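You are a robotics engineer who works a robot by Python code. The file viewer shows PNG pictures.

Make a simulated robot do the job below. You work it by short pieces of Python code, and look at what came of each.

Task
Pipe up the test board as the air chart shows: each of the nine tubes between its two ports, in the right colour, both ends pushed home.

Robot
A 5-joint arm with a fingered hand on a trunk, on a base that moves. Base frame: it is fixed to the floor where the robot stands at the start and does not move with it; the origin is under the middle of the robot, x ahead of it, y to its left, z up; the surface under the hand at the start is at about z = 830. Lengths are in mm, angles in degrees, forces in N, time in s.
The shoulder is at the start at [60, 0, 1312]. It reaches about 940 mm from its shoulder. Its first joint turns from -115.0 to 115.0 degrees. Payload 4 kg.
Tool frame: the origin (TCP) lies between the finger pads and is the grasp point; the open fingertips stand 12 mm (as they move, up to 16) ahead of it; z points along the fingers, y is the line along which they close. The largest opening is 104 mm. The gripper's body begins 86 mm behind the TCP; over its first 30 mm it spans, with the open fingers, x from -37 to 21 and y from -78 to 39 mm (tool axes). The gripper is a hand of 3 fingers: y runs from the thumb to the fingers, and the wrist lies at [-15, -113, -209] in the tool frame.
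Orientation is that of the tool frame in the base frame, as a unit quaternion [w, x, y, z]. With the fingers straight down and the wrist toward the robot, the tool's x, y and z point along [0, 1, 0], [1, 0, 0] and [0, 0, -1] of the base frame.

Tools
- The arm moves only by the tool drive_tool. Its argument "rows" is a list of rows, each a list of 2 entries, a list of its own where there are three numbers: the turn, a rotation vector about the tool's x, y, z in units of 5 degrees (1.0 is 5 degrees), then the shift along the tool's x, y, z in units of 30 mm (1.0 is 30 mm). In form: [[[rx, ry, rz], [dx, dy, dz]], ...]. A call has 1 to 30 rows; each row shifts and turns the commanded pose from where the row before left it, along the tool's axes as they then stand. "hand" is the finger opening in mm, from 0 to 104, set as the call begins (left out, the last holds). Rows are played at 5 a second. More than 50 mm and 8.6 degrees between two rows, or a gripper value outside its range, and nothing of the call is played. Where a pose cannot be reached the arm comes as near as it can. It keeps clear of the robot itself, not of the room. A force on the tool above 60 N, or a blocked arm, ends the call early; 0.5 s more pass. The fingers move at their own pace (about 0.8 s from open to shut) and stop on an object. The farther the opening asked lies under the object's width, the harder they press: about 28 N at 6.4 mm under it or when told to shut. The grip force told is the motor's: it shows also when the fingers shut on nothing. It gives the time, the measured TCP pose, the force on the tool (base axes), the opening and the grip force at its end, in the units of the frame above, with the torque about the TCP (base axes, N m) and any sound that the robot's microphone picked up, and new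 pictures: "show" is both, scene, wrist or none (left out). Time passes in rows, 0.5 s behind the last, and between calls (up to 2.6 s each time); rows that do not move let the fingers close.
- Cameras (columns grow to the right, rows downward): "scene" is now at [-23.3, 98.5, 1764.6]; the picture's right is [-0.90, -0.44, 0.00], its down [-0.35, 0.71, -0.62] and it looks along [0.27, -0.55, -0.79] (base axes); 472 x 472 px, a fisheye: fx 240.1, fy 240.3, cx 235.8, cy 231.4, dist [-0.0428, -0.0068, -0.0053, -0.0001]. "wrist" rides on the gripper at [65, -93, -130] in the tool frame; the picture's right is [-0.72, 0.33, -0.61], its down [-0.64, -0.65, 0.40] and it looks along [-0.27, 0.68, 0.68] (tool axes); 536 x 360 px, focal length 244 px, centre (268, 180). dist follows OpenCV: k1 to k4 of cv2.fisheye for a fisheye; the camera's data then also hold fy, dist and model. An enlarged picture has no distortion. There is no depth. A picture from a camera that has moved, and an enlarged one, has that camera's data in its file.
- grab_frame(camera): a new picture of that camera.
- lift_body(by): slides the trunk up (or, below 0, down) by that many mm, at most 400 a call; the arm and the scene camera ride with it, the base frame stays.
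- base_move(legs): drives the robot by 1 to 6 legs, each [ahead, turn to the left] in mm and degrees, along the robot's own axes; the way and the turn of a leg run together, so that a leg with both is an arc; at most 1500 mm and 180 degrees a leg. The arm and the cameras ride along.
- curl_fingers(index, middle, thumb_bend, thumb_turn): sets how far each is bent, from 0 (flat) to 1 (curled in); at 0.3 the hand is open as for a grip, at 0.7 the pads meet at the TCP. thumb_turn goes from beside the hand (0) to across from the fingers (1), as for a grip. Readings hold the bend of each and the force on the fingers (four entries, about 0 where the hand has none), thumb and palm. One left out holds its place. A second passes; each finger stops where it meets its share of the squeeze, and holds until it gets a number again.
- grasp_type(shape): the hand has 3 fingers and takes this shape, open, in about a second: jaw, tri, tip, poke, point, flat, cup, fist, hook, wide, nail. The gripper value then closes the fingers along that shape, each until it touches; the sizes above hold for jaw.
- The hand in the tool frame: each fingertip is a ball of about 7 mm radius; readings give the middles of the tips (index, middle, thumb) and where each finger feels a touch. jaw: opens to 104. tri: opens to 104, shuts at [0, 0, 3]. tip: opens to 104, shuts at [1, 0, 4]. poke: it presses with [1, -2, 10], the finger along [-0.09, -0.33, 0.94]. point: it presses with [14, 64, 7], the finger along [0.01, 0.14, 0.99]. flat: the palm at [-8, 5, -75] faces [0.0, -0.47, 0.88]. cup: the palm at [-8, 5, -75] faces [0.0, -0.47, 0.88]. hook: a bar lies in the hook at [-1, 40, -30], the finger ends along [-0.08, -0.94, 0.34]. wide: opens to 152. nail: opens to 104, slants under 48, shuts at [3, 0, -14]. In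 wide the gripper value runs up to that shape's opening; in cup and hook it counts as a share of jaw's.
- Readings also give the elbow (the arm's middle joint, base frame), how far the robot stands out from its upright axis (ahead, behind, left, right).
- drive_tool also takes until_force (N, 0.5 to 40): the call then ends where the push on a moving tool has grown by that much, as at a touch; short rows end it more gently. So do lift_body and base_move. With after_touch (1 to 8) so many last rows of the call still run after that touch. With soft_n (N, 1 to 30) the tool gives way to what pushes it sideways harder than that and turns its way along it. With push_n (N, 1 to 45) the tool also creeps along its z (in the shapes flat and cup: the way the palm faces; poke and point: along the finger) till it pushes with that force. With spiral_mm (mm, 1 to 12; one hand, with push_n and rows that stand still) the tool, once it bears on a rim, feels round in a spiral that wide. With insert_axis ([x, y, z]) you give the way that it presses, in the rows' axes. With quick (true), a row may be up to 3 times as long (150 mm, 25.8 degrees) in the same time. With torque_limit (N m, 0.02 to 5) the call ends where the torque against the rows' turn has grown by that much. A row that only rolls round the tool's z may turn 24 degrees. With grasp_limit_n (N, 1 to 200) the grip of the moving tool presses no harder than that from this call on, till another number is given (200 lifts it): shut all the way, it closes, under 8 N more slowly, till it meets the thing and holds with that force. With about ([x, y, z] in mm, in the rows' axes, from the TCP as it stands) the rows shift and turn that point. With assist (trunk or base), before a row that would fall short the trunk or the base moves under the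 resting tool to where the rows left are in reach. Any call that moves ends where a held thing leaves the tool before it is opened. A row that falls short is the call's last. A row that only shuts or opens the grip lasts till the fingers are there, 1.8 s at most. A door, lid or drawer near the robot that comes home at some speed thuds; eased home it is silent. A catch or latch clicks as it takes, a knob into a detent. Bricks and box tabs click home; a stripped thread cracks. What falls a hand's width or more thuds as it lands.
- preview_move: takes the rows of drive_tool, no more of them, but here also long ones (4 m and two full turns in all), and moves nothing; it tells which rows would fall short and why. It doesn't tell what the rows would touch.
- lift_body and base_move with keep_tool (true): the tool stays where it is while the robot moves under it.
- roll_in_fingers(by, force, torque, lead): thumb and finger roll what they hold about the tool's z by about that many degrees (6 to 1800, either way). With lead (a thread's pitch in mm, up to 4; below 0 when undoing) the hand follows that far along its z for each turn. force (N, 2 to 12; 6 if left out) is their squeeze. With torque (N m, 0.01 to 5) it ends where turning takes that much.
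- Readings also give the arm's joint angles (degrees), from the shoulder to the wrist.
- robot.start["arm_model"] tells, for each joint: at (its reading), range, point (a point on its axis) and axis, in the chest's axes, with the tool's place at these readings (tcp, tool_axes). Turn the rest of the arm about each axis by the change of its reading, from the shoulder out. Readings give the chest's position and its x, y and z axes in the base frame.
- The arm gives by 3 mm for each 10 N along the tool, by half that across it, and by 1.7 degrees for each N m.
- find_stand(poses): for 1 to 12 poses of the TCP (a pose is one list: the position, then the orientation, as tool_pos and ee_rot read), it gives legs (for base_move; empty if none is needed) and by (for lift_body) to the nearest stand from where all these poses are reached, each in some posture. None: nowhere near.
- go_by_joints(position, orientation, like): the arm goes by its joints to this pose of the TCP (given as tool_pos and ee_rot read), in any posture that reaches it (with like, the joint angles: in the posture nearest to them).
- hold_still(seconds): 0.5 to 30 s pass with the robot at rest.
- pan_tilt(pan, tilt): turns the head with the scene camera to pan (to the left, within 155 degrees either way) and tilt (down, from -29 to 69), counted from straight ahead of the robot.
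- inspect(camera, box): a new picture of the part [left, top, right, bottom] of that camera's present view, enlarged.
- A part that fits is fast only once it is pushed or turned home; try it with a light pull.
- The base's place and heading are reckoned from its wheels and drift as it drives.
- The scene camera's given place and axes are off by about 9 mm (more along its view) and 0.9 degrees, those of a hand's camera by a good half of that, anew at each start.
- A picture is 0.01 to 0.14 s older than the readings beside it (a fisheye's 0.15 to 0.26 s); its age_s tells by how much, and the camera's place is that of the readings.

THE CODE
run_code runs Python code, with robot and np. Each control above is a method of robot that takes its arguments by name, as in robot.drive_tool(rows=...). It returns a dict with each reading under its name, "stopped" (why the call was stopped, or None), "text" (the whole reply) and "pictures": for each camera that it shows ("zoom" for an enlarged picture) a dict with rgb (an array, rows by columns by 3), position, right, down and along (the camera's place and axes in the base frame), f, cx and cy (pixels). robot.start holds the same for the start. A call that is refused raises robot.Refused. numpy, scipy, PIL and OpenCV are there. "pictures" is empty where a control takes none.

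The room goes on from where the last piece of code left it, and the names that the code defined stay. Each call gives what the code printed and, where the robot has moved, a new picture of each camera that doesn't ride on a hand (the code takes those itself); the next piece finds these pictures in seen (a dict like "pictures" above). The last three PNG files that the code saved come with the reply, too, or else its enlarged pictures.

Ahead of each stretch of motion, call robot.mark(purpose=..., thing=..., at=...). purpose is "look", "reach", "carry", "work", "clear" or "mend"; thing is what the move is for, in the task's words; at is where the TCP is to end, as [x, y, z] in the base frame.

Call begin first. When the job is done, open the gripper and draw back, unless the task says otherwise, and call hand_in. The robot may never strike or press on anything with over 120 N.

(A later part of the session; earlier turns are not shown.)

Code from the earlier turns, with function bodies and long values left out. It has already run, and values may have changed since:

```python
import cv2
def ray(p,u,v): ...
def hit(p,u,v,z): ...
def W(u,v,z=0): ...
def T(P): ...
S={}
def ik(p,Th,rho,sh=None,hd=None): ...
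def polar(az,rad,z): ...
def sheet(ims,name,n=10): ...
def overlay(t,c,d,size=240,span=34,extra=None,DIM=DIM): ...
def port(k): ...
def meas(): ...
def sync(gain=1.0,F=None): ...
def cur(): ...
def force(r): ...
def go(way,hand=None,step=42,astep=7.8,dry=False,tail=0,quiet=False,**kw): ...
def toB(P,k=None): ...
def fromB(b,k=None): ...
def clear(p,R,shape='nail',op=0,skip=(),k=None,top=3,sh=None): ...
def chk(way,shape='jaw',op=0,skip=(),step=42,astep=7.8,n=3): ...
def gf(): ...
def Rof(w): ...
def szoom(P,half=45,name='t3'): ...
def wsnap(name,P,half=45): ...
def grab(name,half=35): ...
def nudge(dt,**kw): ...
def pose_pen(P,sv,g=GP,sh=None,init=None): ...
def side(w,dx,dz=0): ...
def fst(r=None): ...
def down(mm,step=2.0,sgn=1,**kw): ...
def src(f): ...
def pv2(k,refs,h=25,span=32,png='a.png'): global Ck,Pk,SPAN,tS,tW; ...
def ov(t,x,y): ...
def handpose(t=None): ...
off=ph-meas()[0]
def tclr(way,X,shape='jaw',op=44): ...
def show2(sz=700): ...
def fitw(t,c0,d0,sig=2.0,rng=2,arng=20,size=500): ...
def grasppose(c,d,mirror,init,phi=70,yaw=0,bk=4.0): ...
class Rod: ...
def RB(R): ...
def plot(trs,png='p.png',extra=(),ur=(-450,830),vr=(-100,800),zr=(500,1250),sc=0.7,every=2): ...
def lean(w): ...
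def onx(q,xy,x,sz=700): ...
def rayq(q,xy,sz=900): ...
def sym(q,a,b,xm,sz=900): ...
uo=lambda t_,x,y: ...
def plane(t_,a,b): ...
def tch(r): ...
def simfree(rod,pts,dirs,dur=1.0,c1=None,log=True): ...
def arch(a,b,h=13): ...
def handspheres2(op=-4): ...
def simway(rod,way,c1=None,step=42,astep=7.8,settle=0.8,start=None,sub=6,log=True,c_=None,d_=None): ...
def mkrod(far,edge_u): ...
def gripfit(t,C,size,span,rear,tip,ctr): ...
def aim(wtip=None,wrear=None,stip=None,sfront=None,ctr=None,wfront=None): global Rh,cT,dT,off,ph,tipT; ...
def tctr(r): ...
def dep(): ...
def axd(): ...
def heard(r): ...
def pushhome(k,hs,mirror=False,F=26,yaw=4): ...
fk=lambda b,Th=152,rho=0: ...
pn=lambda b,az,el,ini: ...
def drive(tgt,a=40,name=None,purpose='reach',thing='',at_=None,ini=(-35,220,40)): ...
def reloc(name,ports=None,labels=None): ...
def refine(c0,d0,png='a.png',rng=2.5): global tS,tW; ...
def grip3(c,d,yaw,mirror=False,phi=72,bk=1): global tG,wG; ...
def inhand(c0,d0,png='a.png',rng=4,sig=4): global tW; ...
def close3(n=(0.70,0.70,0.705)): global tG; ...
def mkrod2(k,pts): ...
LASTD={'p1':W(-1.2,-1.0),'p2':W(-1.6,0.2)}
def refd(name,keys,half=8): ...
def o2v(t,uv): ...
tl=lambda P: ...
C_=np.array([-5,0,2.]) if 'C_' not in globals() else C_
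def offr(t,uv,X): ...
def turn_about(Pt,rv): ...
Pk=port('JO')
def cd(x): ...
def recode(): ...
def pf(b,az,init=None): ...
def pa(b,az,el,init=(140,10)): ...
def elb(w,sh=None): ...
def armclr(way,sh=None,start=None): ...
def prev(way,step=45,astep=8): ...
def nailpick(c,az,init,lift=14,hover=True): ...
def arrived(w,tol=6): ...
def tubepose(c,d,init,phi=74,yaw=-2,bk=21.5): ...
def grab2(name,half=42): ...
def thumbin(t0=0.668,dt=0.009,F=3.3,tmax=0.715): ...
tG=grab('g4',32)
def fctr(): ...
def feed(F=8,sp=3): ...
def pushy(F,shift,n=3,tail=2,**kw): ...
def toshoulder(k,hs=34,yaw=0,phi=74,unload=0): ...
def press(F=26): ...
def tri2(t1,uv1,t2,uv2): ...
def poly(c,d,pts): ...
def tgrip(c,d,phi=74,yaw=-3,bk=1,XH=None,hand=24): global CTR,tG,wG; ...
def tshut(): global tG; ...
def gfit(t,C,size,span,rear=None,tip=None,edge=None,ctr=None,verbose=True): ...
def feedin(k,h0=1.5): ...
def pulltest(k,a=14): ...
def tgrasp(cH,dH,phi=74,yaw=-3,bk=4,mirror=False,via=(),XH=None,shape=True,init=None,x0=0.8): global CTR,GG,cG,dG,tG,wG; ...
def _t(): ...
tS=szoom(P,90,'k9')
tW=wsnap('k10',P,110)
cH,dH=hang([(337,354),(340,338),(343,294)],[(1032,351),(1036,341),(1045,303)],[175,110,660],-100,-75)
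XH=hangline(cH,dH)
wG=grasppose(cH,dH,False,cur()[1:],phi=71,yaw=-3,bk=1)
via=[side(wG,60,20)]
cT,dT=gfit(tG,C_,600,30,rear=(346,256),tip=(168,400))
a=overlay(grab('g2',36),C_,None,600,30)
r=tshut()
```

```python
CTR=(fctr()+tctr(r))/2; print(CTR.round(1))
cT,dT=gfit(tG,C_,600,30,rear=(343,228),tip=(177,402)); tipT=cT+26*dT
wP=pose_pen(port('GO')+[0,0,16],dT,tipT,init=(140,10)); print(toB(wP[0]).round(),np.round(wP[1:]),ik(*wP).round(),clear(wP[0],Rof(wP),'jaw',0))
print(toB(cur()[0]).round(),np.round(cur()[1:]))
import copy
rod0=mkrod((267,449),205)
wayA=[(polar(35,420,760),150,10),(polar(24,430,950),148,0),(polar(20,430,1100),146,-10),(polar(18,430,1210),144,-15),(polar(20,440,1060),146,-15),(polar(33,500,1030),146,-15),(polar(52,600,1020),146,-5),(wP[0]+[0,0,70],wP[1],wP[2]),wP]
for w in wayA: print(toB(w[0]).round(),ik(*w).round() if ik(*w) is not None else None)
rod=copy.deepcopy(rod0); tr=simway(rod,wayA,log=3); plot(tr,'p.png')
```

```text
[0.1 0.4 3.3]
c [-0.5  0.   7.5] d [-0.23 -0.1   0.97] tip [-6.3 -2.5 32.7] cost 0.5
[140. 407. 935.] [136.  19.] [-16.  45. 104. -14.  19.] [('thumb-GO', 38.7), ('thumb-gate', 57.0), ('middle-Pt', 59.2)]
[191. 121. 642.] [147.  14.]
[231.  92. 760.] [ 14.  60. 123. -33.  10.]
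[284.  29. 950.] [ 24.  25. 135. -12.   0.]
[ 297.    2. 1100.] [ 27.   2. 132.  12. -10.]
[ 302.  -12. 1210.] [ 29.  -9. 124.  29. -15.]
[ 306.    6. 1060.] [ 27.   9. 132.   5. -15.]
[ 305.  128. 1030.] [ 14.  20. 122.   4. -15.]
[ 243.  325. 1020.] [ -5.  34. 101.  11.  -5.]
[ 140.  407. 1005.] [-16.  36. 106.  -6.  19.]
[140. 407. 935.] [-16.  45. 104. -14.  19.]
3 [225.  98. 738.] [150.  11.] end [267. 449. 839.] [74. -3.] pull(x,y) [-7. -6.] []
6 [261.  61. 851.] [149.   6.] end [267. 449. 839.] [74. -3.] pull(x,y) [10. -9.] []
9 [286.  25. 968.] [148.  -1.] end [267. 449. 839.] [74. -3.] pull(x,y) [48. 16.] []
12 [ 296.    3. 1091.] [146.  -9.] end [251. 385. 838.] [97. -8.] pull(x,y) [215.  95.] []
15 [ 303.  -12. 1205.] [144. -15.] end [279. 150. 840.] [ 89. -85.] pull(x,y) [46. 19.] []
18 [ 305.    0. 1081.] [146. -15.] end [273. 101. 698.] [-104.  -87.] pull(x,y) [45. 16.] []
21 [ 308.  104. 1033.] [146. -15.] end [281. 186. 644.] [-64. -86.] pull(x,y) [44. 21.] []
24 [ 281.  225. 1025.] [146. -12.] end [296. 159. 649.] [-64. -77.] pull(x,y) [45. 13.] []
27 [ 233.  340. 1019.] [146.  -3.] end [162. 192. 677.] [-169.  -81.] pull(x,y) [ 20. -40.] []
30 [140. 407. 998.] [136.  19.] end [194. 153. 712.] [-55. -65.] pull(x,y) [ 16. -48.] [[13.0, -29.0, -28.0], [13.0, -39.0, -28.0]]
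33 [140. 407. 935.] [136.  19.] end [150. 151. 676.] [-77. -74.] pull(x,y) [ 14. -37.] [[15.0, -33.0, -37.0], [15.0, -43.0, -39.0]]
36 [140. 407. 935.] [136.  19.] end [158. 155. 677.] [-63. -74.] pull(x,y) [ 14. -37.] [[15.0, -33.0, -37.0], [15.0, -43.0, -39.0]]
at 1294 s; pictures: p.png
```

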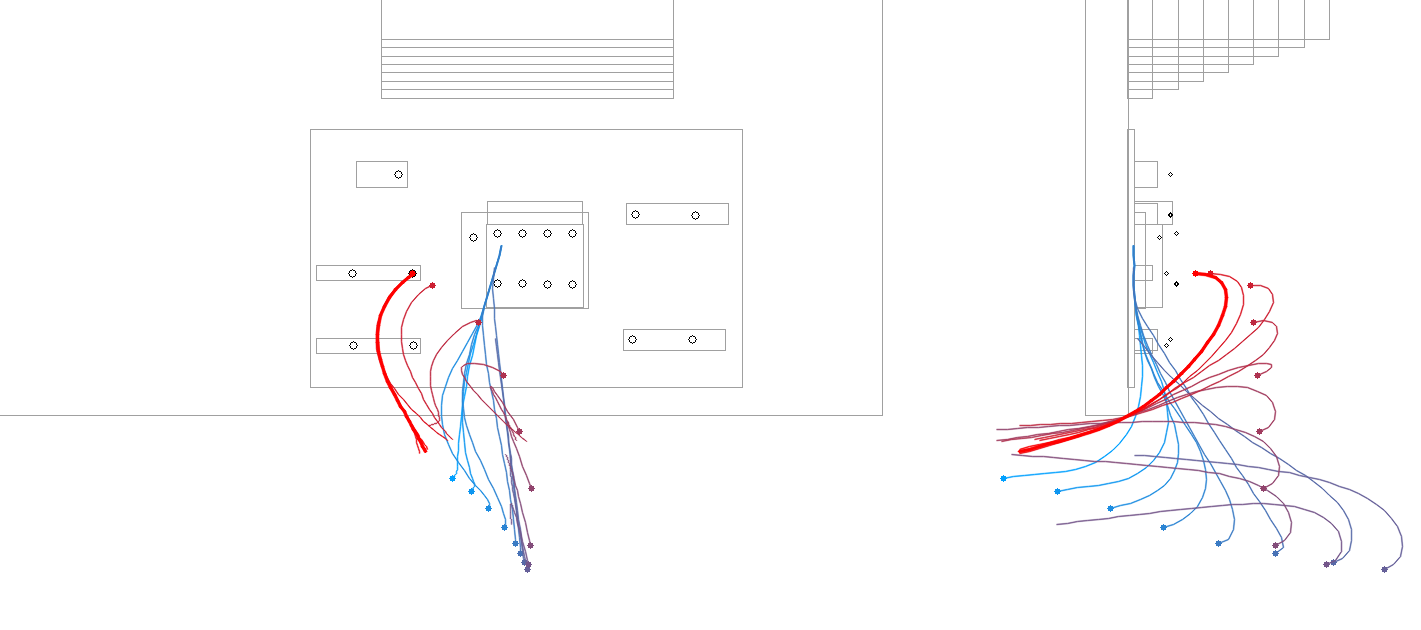

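```python
def trial(way,rod0,c1=None,**kw):
    rod=copy.deepcopy(rod0); tr=simway(rod,way,c1=c1,log=False,**kw); M=np.array([np.hypot(*t[2][:2]) for t in tr]); print('Mmax %.0f at %d/%d'%(M.max(),M.argmax(),len(M)),M.round().astype(int).tolist(),'end',*rod.end()); return tr
tailp=[(polar(33,500,1030),146,-15),(polar(52,600,1020),146,-5),(wP[0]+[0,0,70],wP[1],wP[2]),wP]
A=[(polar(25,470,700),150,10),(polar(10,520,800),148,0),(polar(8,520,950),146,-10),(polar(12,500,1060),146,-15)]+tailp
B=[(polar(25,450,680),150,10),(polar(5,500,760),148,0),(polar(0,500,900),146,-10),(polar(8,480,1050),146,-15)]+tailp
for w_ in (wayA,A,B):
    print([toB(w[0]).round().tolist() for w in w_[:4]]); tr=trial(w_,rod0,step=36)
plot(tr,'p.png',vr=(-300,600))
```

```text
[[231.0, 92.0, 760.0], [284.0, 29.0, 950.0], [297.0, 2.0, 1100.0], [302.0, -12.0, 1210.0]]
Mmax 427 at 11/41 [6, 8, 9, 9, 8, 11, 13, 15, 22, 39, 115, 427, 262, 203, 77, 72, 45, 45, 50, 48, 48, 48, 50, 49, 48, 44, 45, 47, 51, 51, 52, 48, 51, 55, 43, 38, 40, 44, 43, 43, 43] end [139. 148. 668.] [-72. -75.]
[[316.0, 55.0, 700.0], [408.0, -48.0, 800.0], [412.0, -66.0, 950.0], [384.0, -36.0, 1060.0]]
Mmax 294 at 6/39 [3, 6, 14, 41, 37, 113, 294, 257, 227, 176, 147, 140, 95, 68, 78, 49, 40, 35, 33, 32, 31, 31, 31, 31, 30, 29, 28, 29, 32, 36, 35, 31, 29, 23, 23, 23, 23, 23, 23] end [330. 282. 847.] [-83. -26.]
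[[298.0, 45.0, 680.0], [397.0, -96.0, 760.0], [401.0, -139.0, 900.0], [373.0, -74.0, 1050.0]]
Mmax 229 at 4/41 [3, 10, 42, 94, 229, 218, 205, 153, 61, 31, 27, 33, 34, 34, 36, 38, 39, 39, 36, 34, 35, 33, 31, 31, 32, 28, 30, 30, 32, 34, 37, 41, 40, 41, 39, 34, 32, 30, 30, 30, 30] end [319. 194. 831.] [-80. -14.]
at 1294 s; pictures: p.png
```

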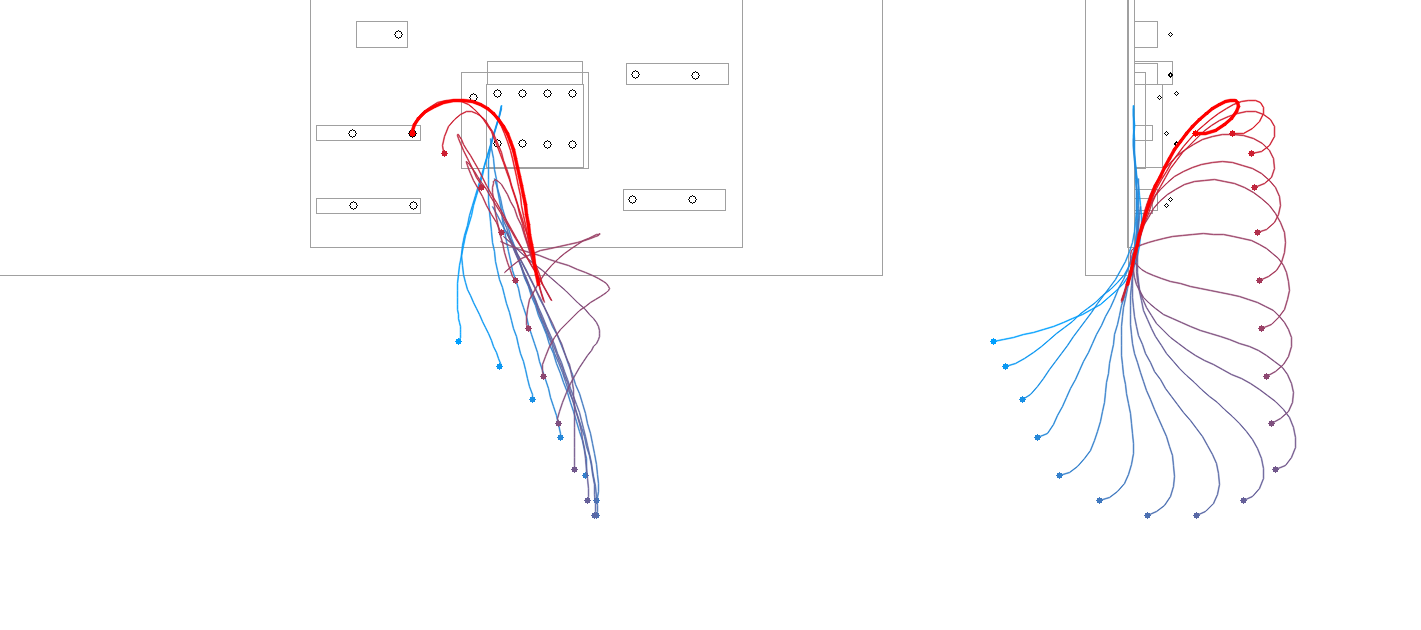

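```python
robot.mark(purpose='carry',thing='blue tube, first end to GATE OUT',at=[float(x) for x in wP[0]])
w1=wayA[:4]; chk(w1,'jaw',0); assert prev(w1,36)
r=go(w1,step=36,quiet=True); print(r['stopped'],arrived(w1[-1]),T(force(r)).round(1)); tch(r)
tG=grab('g4',32); t2=szoom(fromB([260,150,950]),330,'k11')
sheet([overlay(tG,C_,None,700,30),cv2.resize(np.asarray(t2['rgb']),(700,700),interpolation=cv2.INTER_CUBIC)],'a.png',2)
```

```text
16 rows; least [(67.9, 'palm-table', 0), (69.1, 'palm-table', 1), (77.5, 'palm-table', 2)] IK bad [] q end [ 29.  -9. 124.  29. -15.]
18 every row is in reach
None True [ 0.3 -0.3  0. ]
t 1297.9 bend [0.69, 0.69, 0.68, 1.0] tips [[9.0, 7.0, 3.9], [-7.8, 7.9, 3.6], [1.0, -10.2, 2.5]] ff [3.3, 5.9, 6.9, 0.2] gap 3.5 grip 6.7 ([[7.0, 6.6, -0.3], [-5.1, 5.7, 5.7], [-1.1, -5.5, 3.7]], None)
   axis pts [[4.6, 6.1, -5.3], [-1.4, 2.7, 8.6], [-3.3, -0.5, 5.0]]
at 1300 s; pictures: scene, a.png
```

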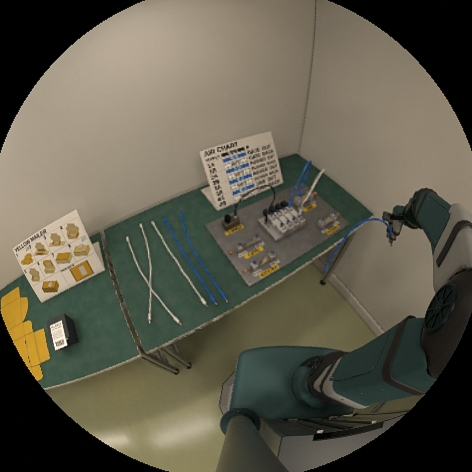

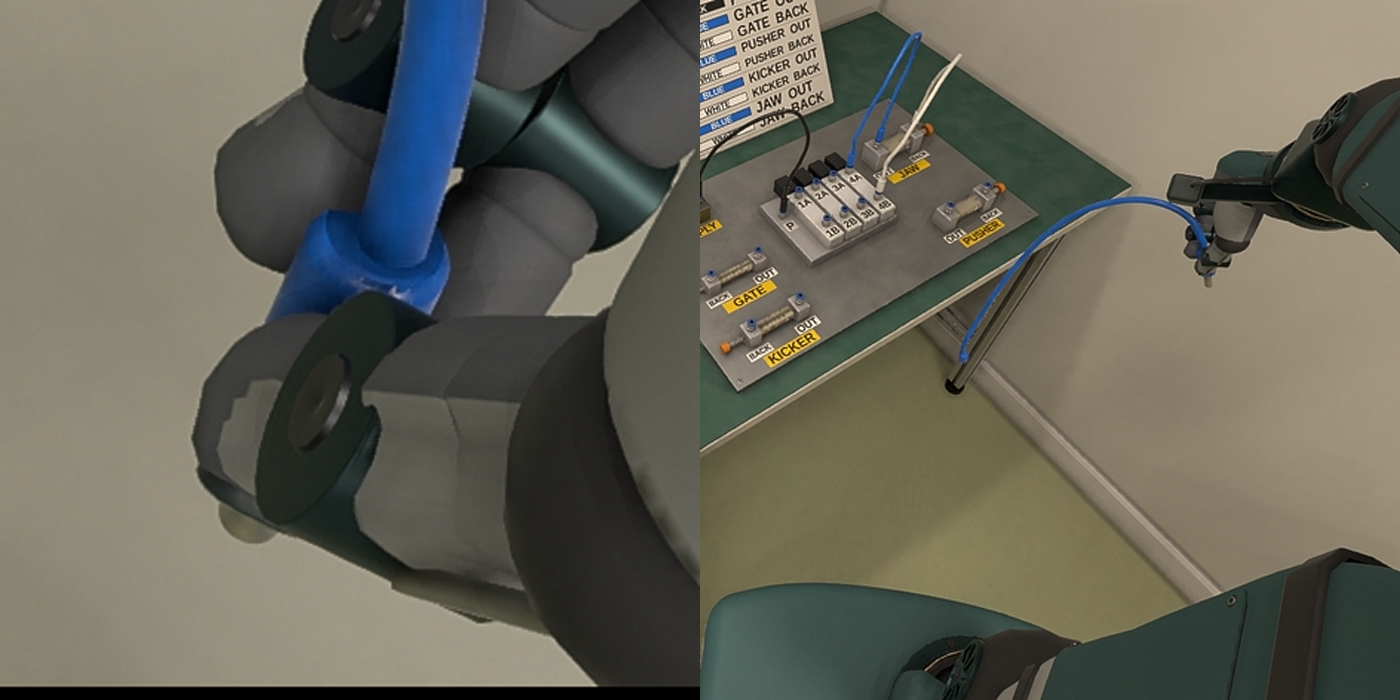

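```python
CTR=(fctr()+tctr(r))/2; print(CTR.round(1))
cT,dT=gfit(tG,C_,700,30,rear=(382,262),tip=(248,513)); tipT=cT+26*dT
wP=pose_pen(port('GO')+[0,0,16],dT,tipT,init=(140,10)); print(toB(wP[0]).round(),np.round(wP[1:]),ik(*wP).round(),clear(wP[0],Rof(wP),'jaw',0))
sheet([overlay(tG,cT,dT,600,30)],'a.png',1)
w2=[(polar(20,440,1060),146,-15),(polar(33,500,1030),146,-15),(polar(52,600,1015),144,-3),(wP[0]+[0,0,60],wP[1],wP[2]),wP]
chk(w2,'jaw',0); prev(w2,36)
```

```text
[0.7 1.3 2.9]
c [-1.8  0.3  8.9] d [-0.39 -0.15  0.91] tip [-11.9  -3.5  32.6] cost 0.5
[140. 406. 937.] [130.  30.] [-15.  46. 109. -25.  30.] [('middle-GO', 39.5), ('middle-gate', 57.8), ('middle-Pt', 66.0)]
19 rows; least [(39.5, 'middle-GO', 18), (59.2, 'middle-GO', 17), (70.4, 'index-Pt', 14)] IK bad [] q end [-15.  46. 109. -25.  30.]
21 every row is in reach
at 1301 s; pictures: scene, a.png
```

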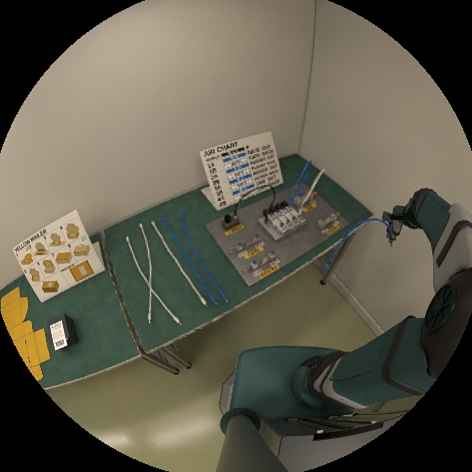

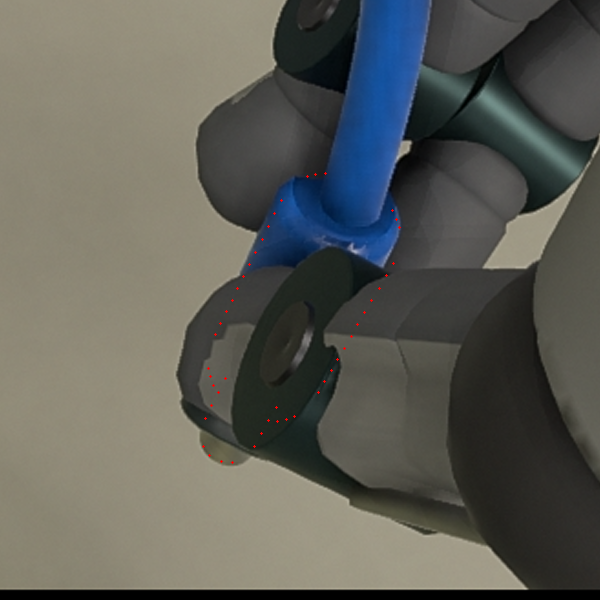

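```python
r=go(w2,step=36,quiet=True); print(r['stopped'],arrived(w2[-1]),T(force(r)).round(1)); tch(r)
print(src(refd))
pv2('GO',['GO','GB'],h=22,span=36)
```

```text
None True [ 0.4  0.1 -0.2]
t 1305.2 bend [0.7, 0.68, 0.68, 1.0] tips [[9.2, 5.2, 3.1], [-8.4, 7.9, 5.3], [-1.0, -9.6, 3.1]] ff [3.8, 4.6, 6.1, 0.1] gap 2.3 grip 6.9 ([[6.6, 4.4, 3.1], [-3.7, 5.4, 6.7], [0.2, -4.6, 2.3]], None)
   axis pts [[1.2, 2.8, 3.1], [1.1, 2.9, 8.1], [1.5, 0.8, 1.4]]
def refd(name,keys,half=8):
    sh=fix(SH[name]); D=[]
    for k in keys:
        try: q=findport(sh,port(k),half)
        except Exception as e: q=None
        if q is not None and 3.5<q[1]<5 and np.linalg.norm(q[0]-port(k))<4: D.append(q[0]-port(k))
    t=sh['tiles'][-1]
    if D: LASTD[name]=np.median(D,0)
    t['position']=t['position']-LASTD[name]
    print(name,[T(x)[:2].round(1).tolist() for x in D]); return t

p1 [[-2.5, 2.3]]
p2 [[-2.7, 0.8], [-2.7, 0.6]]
at 1307 s; pictures: scene, a.png
```

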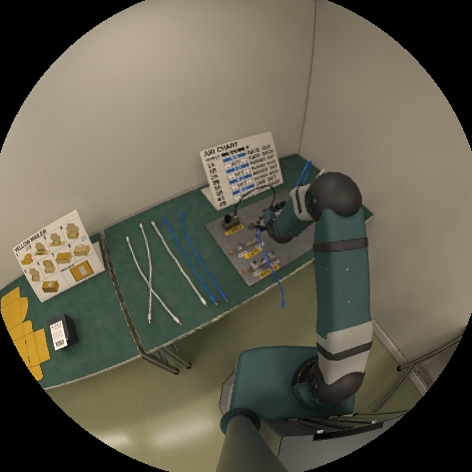

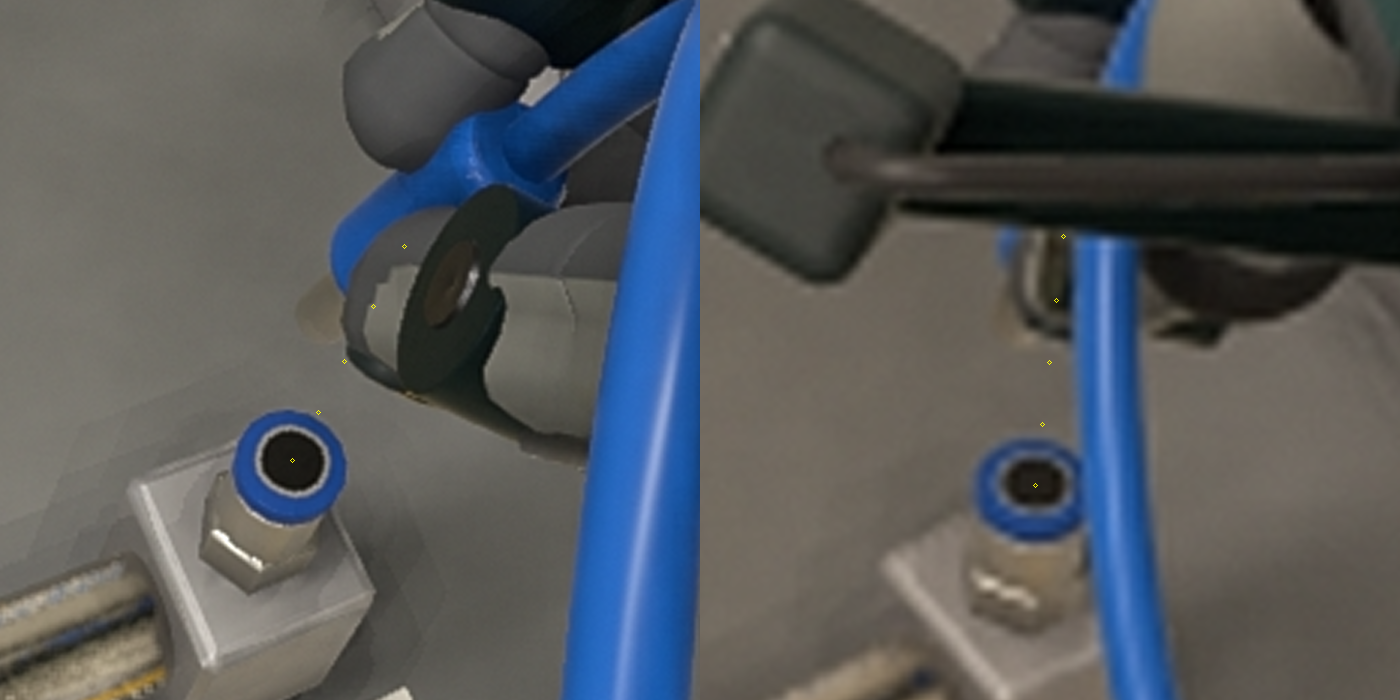

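```python
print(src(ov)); CTR=(fctr()+tctr(r))/2; print(CTR.round(1))
aim(wtip=(321,319),wrear=(510,158),stip=(320,322))
```

```text
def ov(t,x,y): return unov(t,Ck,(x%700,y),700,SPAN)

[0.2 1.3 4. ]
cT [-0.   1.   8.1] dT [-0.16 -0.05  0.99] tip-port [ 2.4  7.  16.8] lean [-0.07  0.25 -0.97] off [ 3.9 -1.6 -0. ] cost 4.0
at 1307 s; pictures: b.png
```

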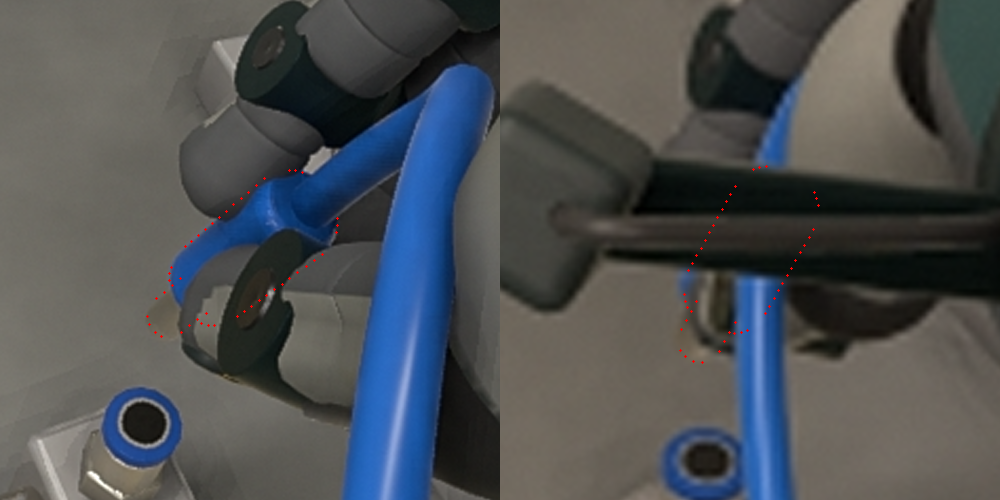

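```python
w=pose_pen(Pk-off+[0,0,5],dT,tipT,init=cur()[1:]); print(np.round(w[1:]),T(w[0]-S['p']).round(1),clear(w[0],Rof(w),'jaw',0))
r=go([w],step=8,astep=5,quiet=True); tch(r); print(T(force(r)).round(1))
pv2('GO',['GO','GB'],h=14,span=30)
```

```text
[139.  14.] [-4.4  1.1 -9.9] [('middle-GO', 28.3), ('middle-gate', 46.9), ('middle-Pt', 60.0)]
t 1308.5 bend [0.71, 0.69, 0.68, 1.0] tips [[9.2, 5.2, 3.1], [-9.4, 8.4, 4.3], [-1.0, -9.6, 3.1]] ff [3.7, 4.7, 6.2, 0.0] gap 2.5 grip 7.1 ([[4.4, 4.0, 3.7], [-4.9, 5.2, 6.2], [-0.1, -3.5, 2.6]], None)
   axis pts [[-1.0, 2.7, 4.4], [-0.6, 2.1, 8.0], [0.7, 2.0, 2.1]]
[ 0.9 -0.9 -0.3]
p1 []
p2 [[-2.5, 0.5], [-2.7, 0.4]]
at 1309 s; pictures: scene, a.png
```

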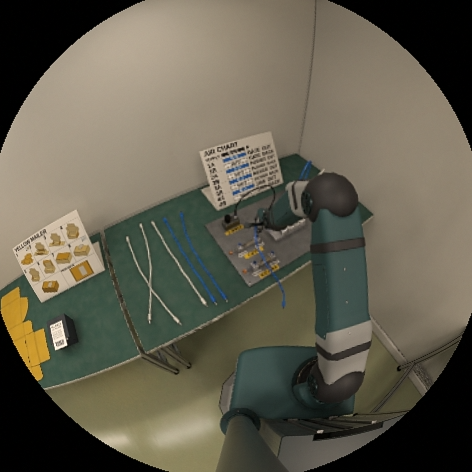

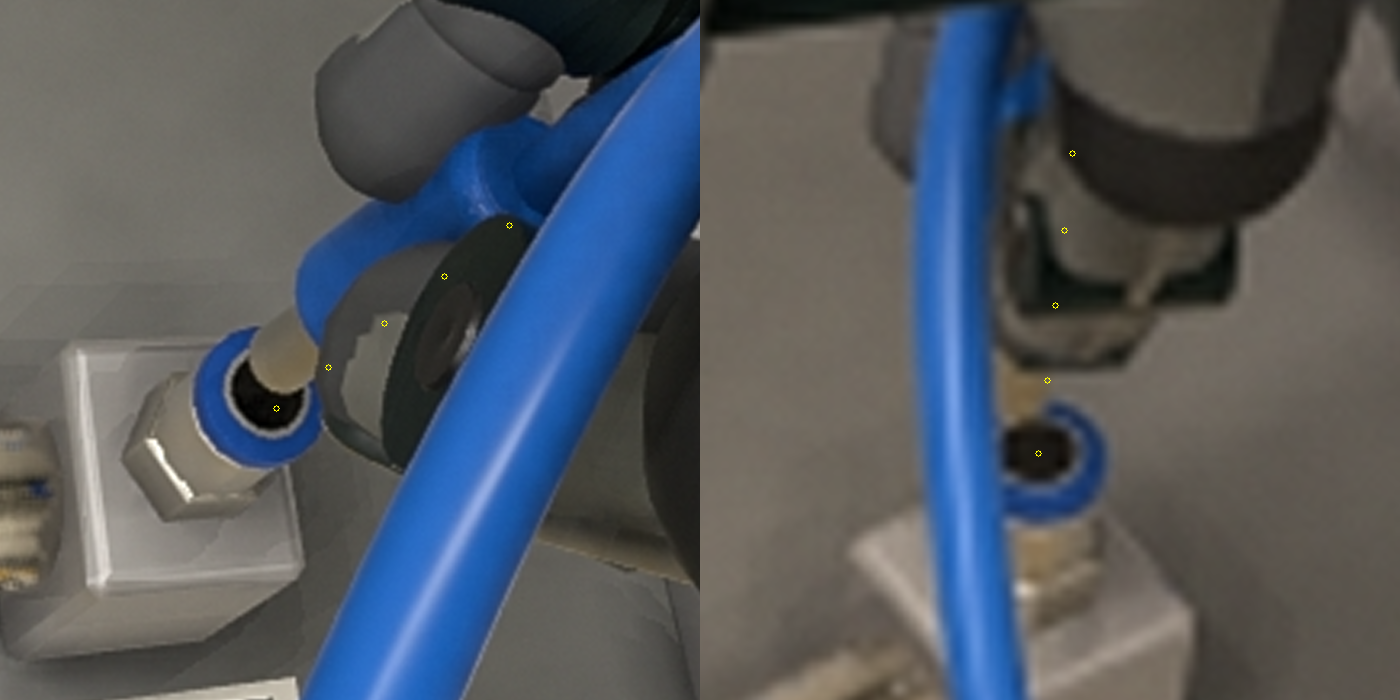

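```python
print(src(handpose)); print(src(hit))
def refix(t,xy,name='p1'):
    d=ray(t,*ov(t,*xy)); o=t['position']; D=o+d*(Pk[2]-o[2])/d[2]-Pk; t['position']=t['position']-D; LASTD[name]=LASTD[name]+D; print('refix',T(D).round(1))
refix(tW,(269,397))
CTR=(fctr()+tctr(r))/2; print(CTR.round(1))
aim(wtip=(280,361),wrear=(523,178),stip=(1019,398))
```

```text
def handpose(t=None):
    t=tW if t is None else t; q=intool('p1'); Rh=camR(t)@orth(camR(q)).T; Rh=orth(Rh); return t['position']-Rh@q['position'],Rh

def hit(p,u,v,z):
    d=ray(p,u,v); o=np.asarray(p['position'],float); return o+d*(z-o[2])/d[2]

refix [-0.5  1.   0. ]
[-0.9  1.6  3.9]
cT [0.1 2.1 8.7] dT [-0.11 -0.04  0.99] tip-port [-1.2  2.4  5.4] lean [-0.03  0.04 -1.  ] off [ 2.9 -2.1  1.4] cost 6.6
at 1309 s; pictures: b.png
```

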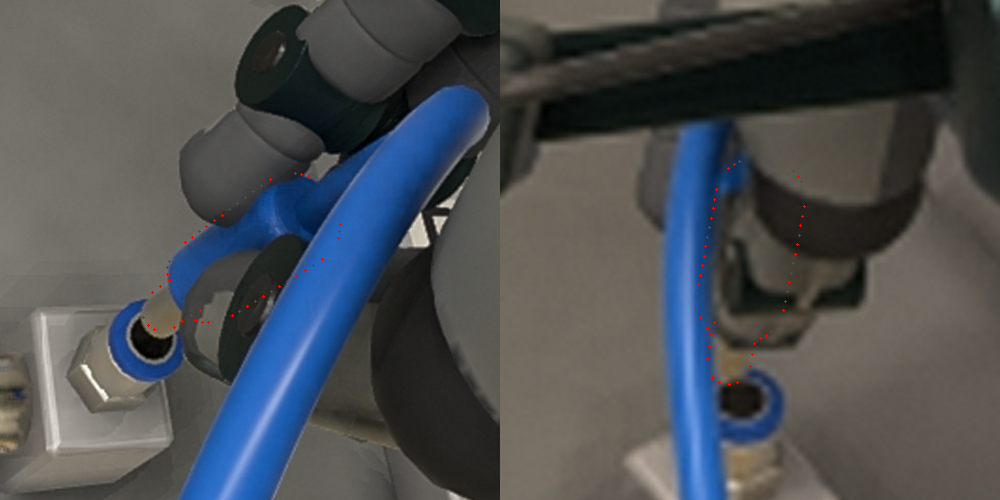

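```python
r=feedin('GO')
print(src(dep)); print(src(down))
pv2('GO',['GO','GB'],h=10,span=28)
```

```text
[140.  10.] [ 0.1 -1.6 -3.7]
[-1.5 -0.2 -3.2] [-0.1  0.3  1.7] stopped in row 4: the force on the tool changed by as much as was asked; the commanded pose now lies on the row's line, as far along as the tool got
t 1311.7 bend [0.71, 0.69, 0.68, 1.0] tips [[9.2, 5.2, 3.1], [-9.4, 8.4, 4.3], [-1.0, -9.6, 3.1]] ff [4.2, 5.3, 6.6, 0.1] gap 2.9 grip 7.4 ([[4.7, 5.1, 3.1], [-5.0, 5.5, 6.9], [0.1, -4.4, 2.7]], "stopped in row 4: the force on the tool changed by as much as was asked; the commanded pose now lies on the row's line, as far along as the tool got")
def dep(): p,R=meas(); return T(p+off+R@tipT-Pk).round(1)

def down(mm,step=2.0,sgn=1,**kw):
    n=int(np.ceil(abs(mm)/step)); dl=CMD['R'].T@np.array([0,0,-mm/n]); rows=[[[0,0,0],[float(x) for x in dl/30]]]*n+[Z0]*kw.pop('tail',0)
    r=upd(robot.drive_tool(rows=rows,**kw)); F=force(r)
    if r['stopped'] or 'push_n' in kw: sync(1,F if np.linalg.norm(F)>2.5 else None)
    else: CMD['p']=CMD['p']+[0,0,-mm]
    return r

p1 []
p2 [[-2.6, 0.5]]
at 1312 s; pictures: scene, a.png
```

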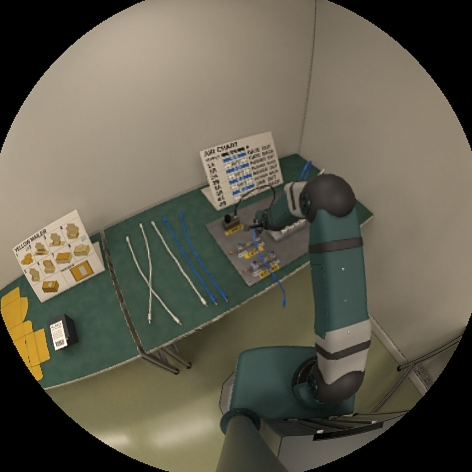

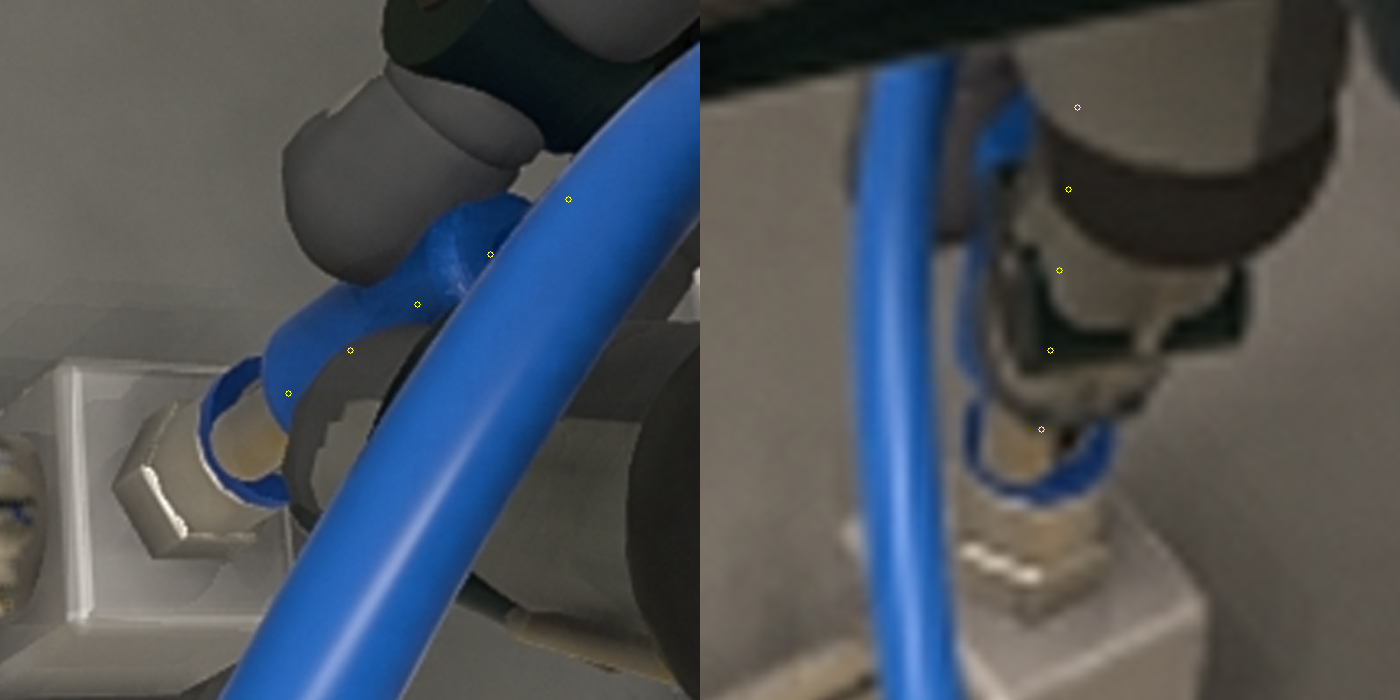

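```python
r=pushy(3,W(2.2,-0.2,0),n=3,tail=2,grasp_limit_n=8)
pv2('GO',['GO','GB'],h=10,span=28)
```

```text
[ 0.7 -0.6 -3.2] [-0.4 -0.1  3.2] None []
t 1313.0 bend [0.7, 0.69, 0.68, 1.0] tips [[9.3, 5.5, 4.4], [-8.0, 8.5, 3.1], [-0.9, -9.0, 3.1]] ff [4.7, 5.2, 7.3, 0.0] gap 2.3 grip 8.3 ([[6.0, 3.9, 3.5], [-5.1, 5.5, 4.5], [-0.7, -4.0, 2.9]], None)
p1 []
p2 [[-2.7, 0.6]]
at 1313 s; pictures: scene, a.png
```

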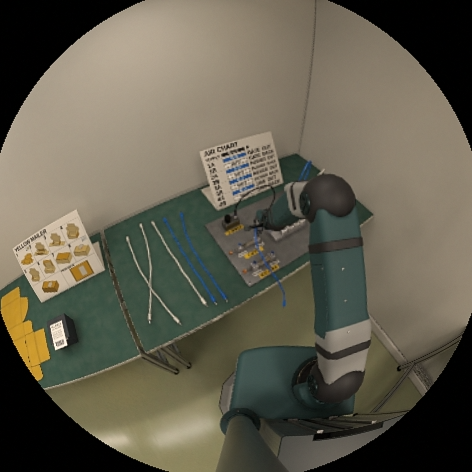

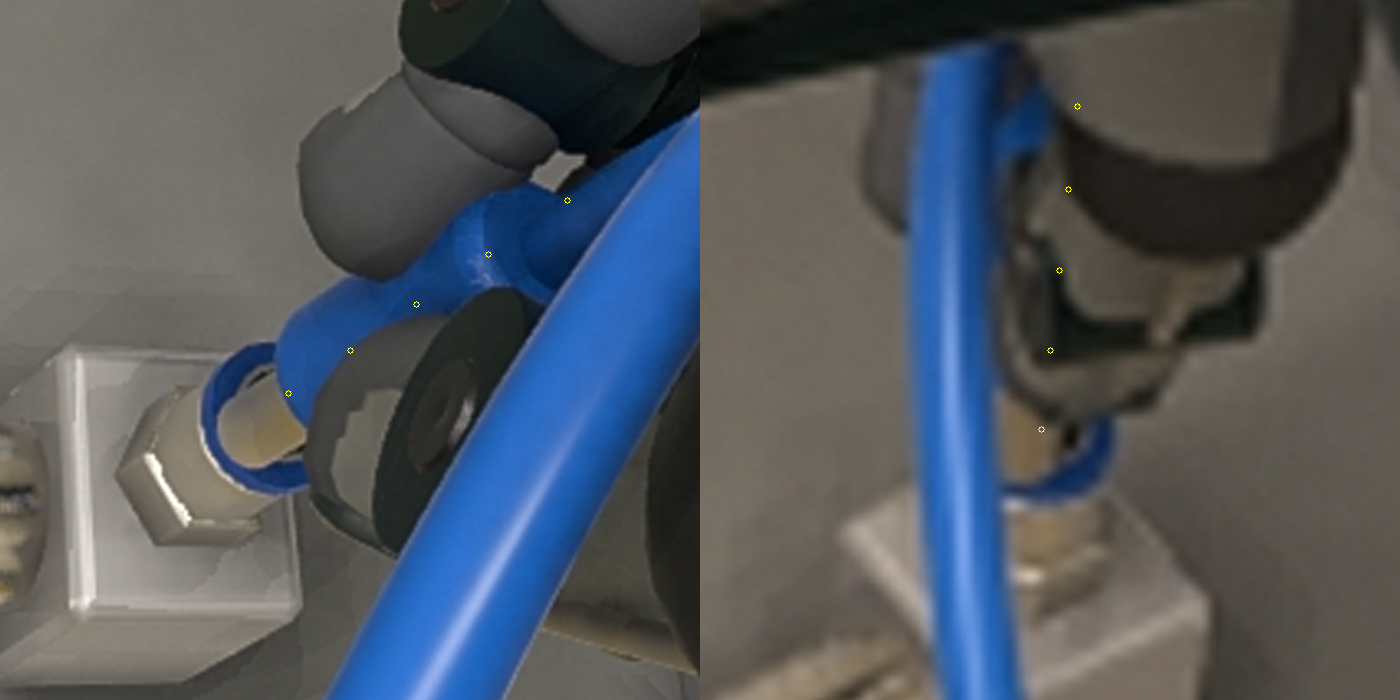

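```python
r=down(-4.5,2.5,tail=1); sync(); tch(r); print(dep())
pv2('GO',['GO','GB'],h=10,span=28)
```

```text
t 1313.8 bend [0.7, 0.69, 0.68, 1.0] tips [[9.0, 6.4, 3.5], [-8.0, 8.5, 3.1], [-0.9, -9.0, 3.1]] ff [5.0, 6.3, 7.0, 0.1] gap 2.3 grip 8.0 ([[6.1, 4.2, 2.9], [-5.2, 5.7, 7.6], [0.1, -5.2, 2.7]], None)
   axis pts [[1.7, 0.9, 2.0], [-2.6, 3.1, 11.8], [1.5, 0.2, 2.1]]
[ 1.2 -1.1 -0.7]
p1 [[-3.2, 1.7]]
p2 [[-2.8, 0.5]]
at 1314 s; pictures: scene, a.png
```

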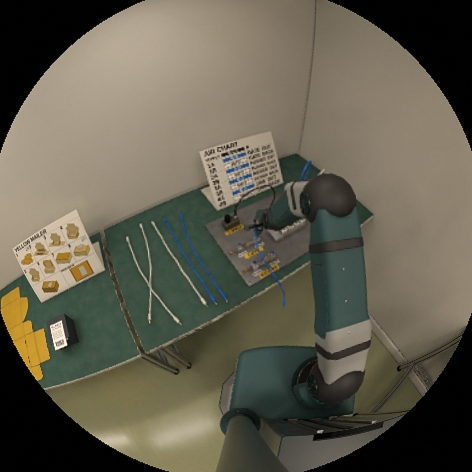

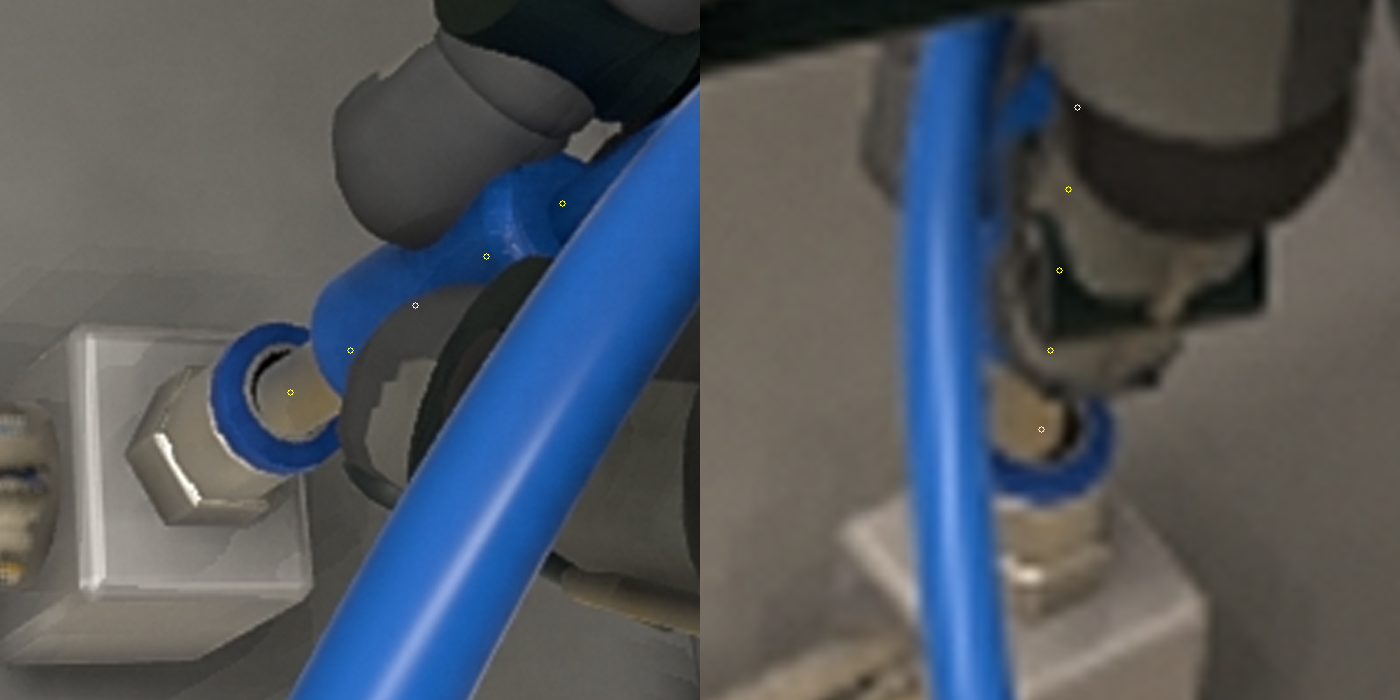

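```python
refix(tW,(289,393))
CTR=(fctr()+tctr(r))/2; print(CTR.round(1))
for t_,xy in ((tW,(293,408)),(tS,(1027,432))):
    for z in (-1,0,1,2): 
        d=ray(t_,*ov(t_,*xy)); o=t_['position']; print(T(o+d*(Pk[2]+z-o[2])/d[2]-Pk).round(1),end=' ')
    print()
aim(wtip=(293,408),wrear=(555,212),stip=(1027,432))
```

```text
refix [-0.1 -0.1  0. ]
[-0.2  1.5  3.9]
[ 0.7 -1.  -1. ] [ 0.1 -1.3  0. ] [-0.5 -1.6  1. ] [-1.1 -2.   2. ] 
[-0.6  1.  -1. ] [-1.1  0.4  0. ] [-1.7 -0.2  1. ] [-2.3 -0.8  2. ] 
cT [1.1 1.4 7. ] dT [-0.06 -0.07  1.  ] tip-port [-0.5 -0.6 -0. ] lean [-0.05  0.   -1.  ] off [ 3.6 -1.3  0.3] cost 11.1
at 1314 s; pictures: b.png
```

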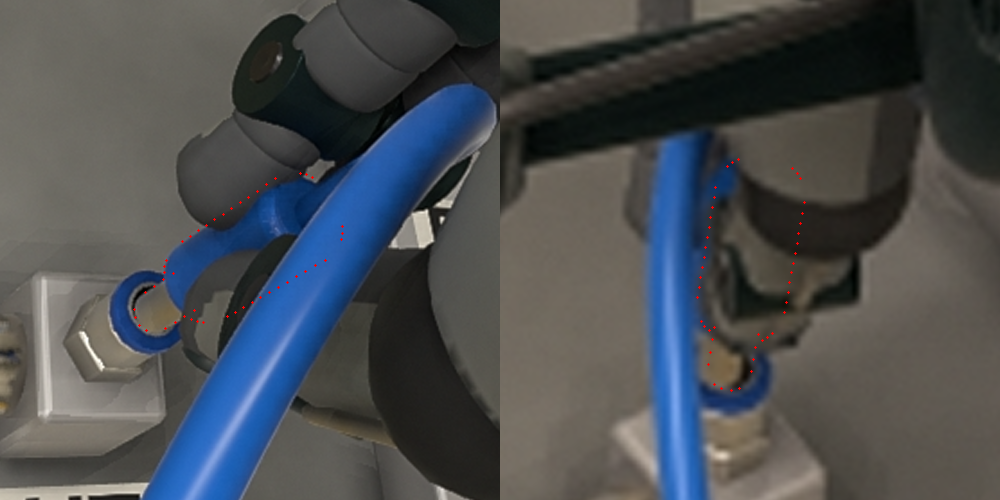

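```python
p0,th,rh=cur()
r=go([(p0+W(0.6,0.6,1.0),th,rh),(p0+W(1.1,1.2,0.5),th,rh)],step=1.5,quiet=True)
r=down(8,2,until_force=2.5); print(dep(),T(force(r)).round(1),r['stopped']); fst(r)
pv2('GO',['GO','GB'],h=10,span=28)
```

```text
[ 0.6  1.3 -4.9] [ 0.3  0.9 -0.3] stopped in row 4: the force on the tool changed by as much as was asked; the commanded pose now lies on the row's line, as far along as the tool got
t 1316.0 bend [0.7, 0.69, 0.68, 1.0] tips [[9.0, 6.4, 3.5], [-9.1, 7.6, 5.0], [-0.9, -9.0, 3.1]] ff [5.0, 5.1, 6.7, 0.1] gap 2.0 grip 8.1 ([[4.8, 4.5, 3.0], [-4.9, 4.7, 5.8], [-0.3, -3.5, 3.0]], "stopped in row 4: the force on the tool changed by as much as was asked; the commanded pose now lies on the row's line, as far along as the tool got")
p1 [[-3.0, 1.9]]
p2 [[-2.7, 0.6]]
at 1316 s; pictures: scene, a.png
```

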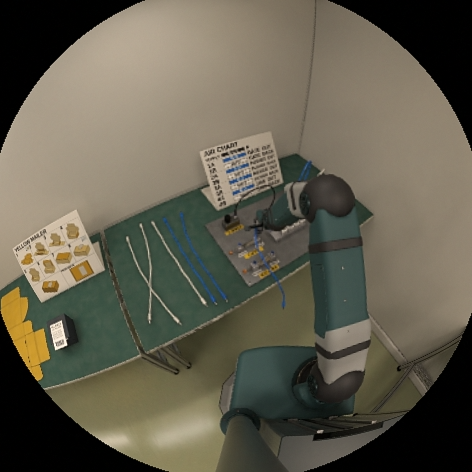

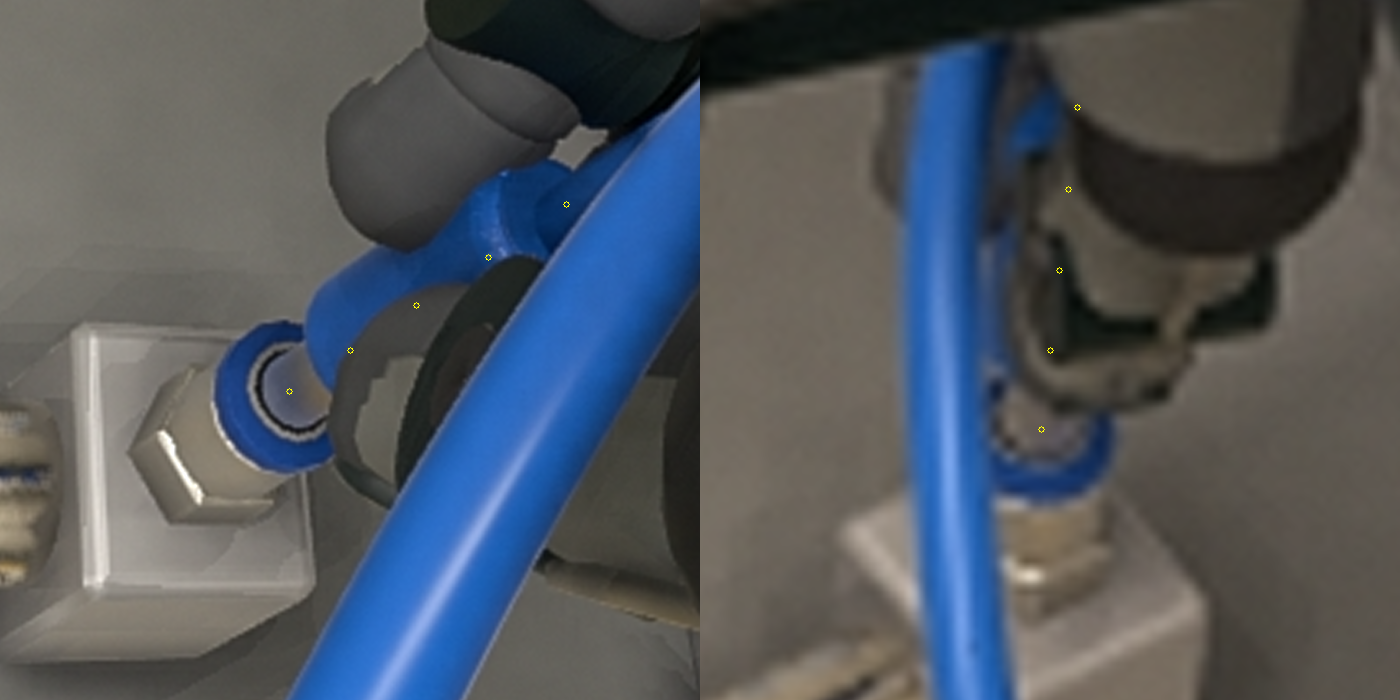

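```python
def seat(steps=((6,10),(10,11),(17,15),(25,17)),gain=0.25,mx=0.8):
    sh_=np.zeros(3)
    for F,g in steps:
        r=pushy(F,sh_,n=2,tail=5 if F>20 else 3,grasp_limit_n=g)
        if any('snap' in str(h) or 'click' in str(h) for h in heard(r)): print('SNAP'); return r
        f=np.array(r['wrist_force']); f[2]=0; sh_=f*gain if np.linalg.norm(f)>0.8 else np.zeros(3)
        if np.linalg.norm(sh_)>mx: sh_*=mx/np.linalg.norm(sh_)
        if dep()[2]<-20 or np.linalg.norm(f)>6: print('stop'); return r
    return r
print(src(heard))
r=seat(steps=((6,10),(10,11)))
t_=wsnap('p1',Pk+[0,0,15],26); sheet([overlay(t_,Pk+[0,0,15],None,500,26)],'a.png',1)
```

```text
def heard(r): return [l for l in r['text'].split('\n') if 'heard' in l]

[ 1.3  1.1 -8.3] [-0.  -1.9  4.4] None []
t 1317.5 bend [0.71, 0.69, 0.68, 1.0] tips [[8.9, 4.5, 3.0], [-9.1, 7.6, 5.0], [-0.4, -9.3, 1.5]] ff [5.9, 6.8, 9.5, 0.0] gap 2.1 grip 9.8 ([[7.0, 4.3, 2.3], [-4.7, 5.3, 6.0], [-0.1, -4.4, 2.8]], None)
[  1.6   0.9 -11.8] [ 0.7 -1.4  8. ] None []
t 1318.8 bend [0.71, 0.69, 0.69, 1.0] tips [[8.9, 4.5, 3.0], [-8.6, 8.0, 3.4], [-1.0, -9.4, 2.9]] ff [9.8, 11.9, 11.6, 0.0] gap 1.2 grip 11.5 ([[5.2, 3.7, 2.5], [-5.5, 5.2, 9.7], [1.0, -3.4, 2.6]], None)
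at 1319 s; pictures: scene, a.png
```

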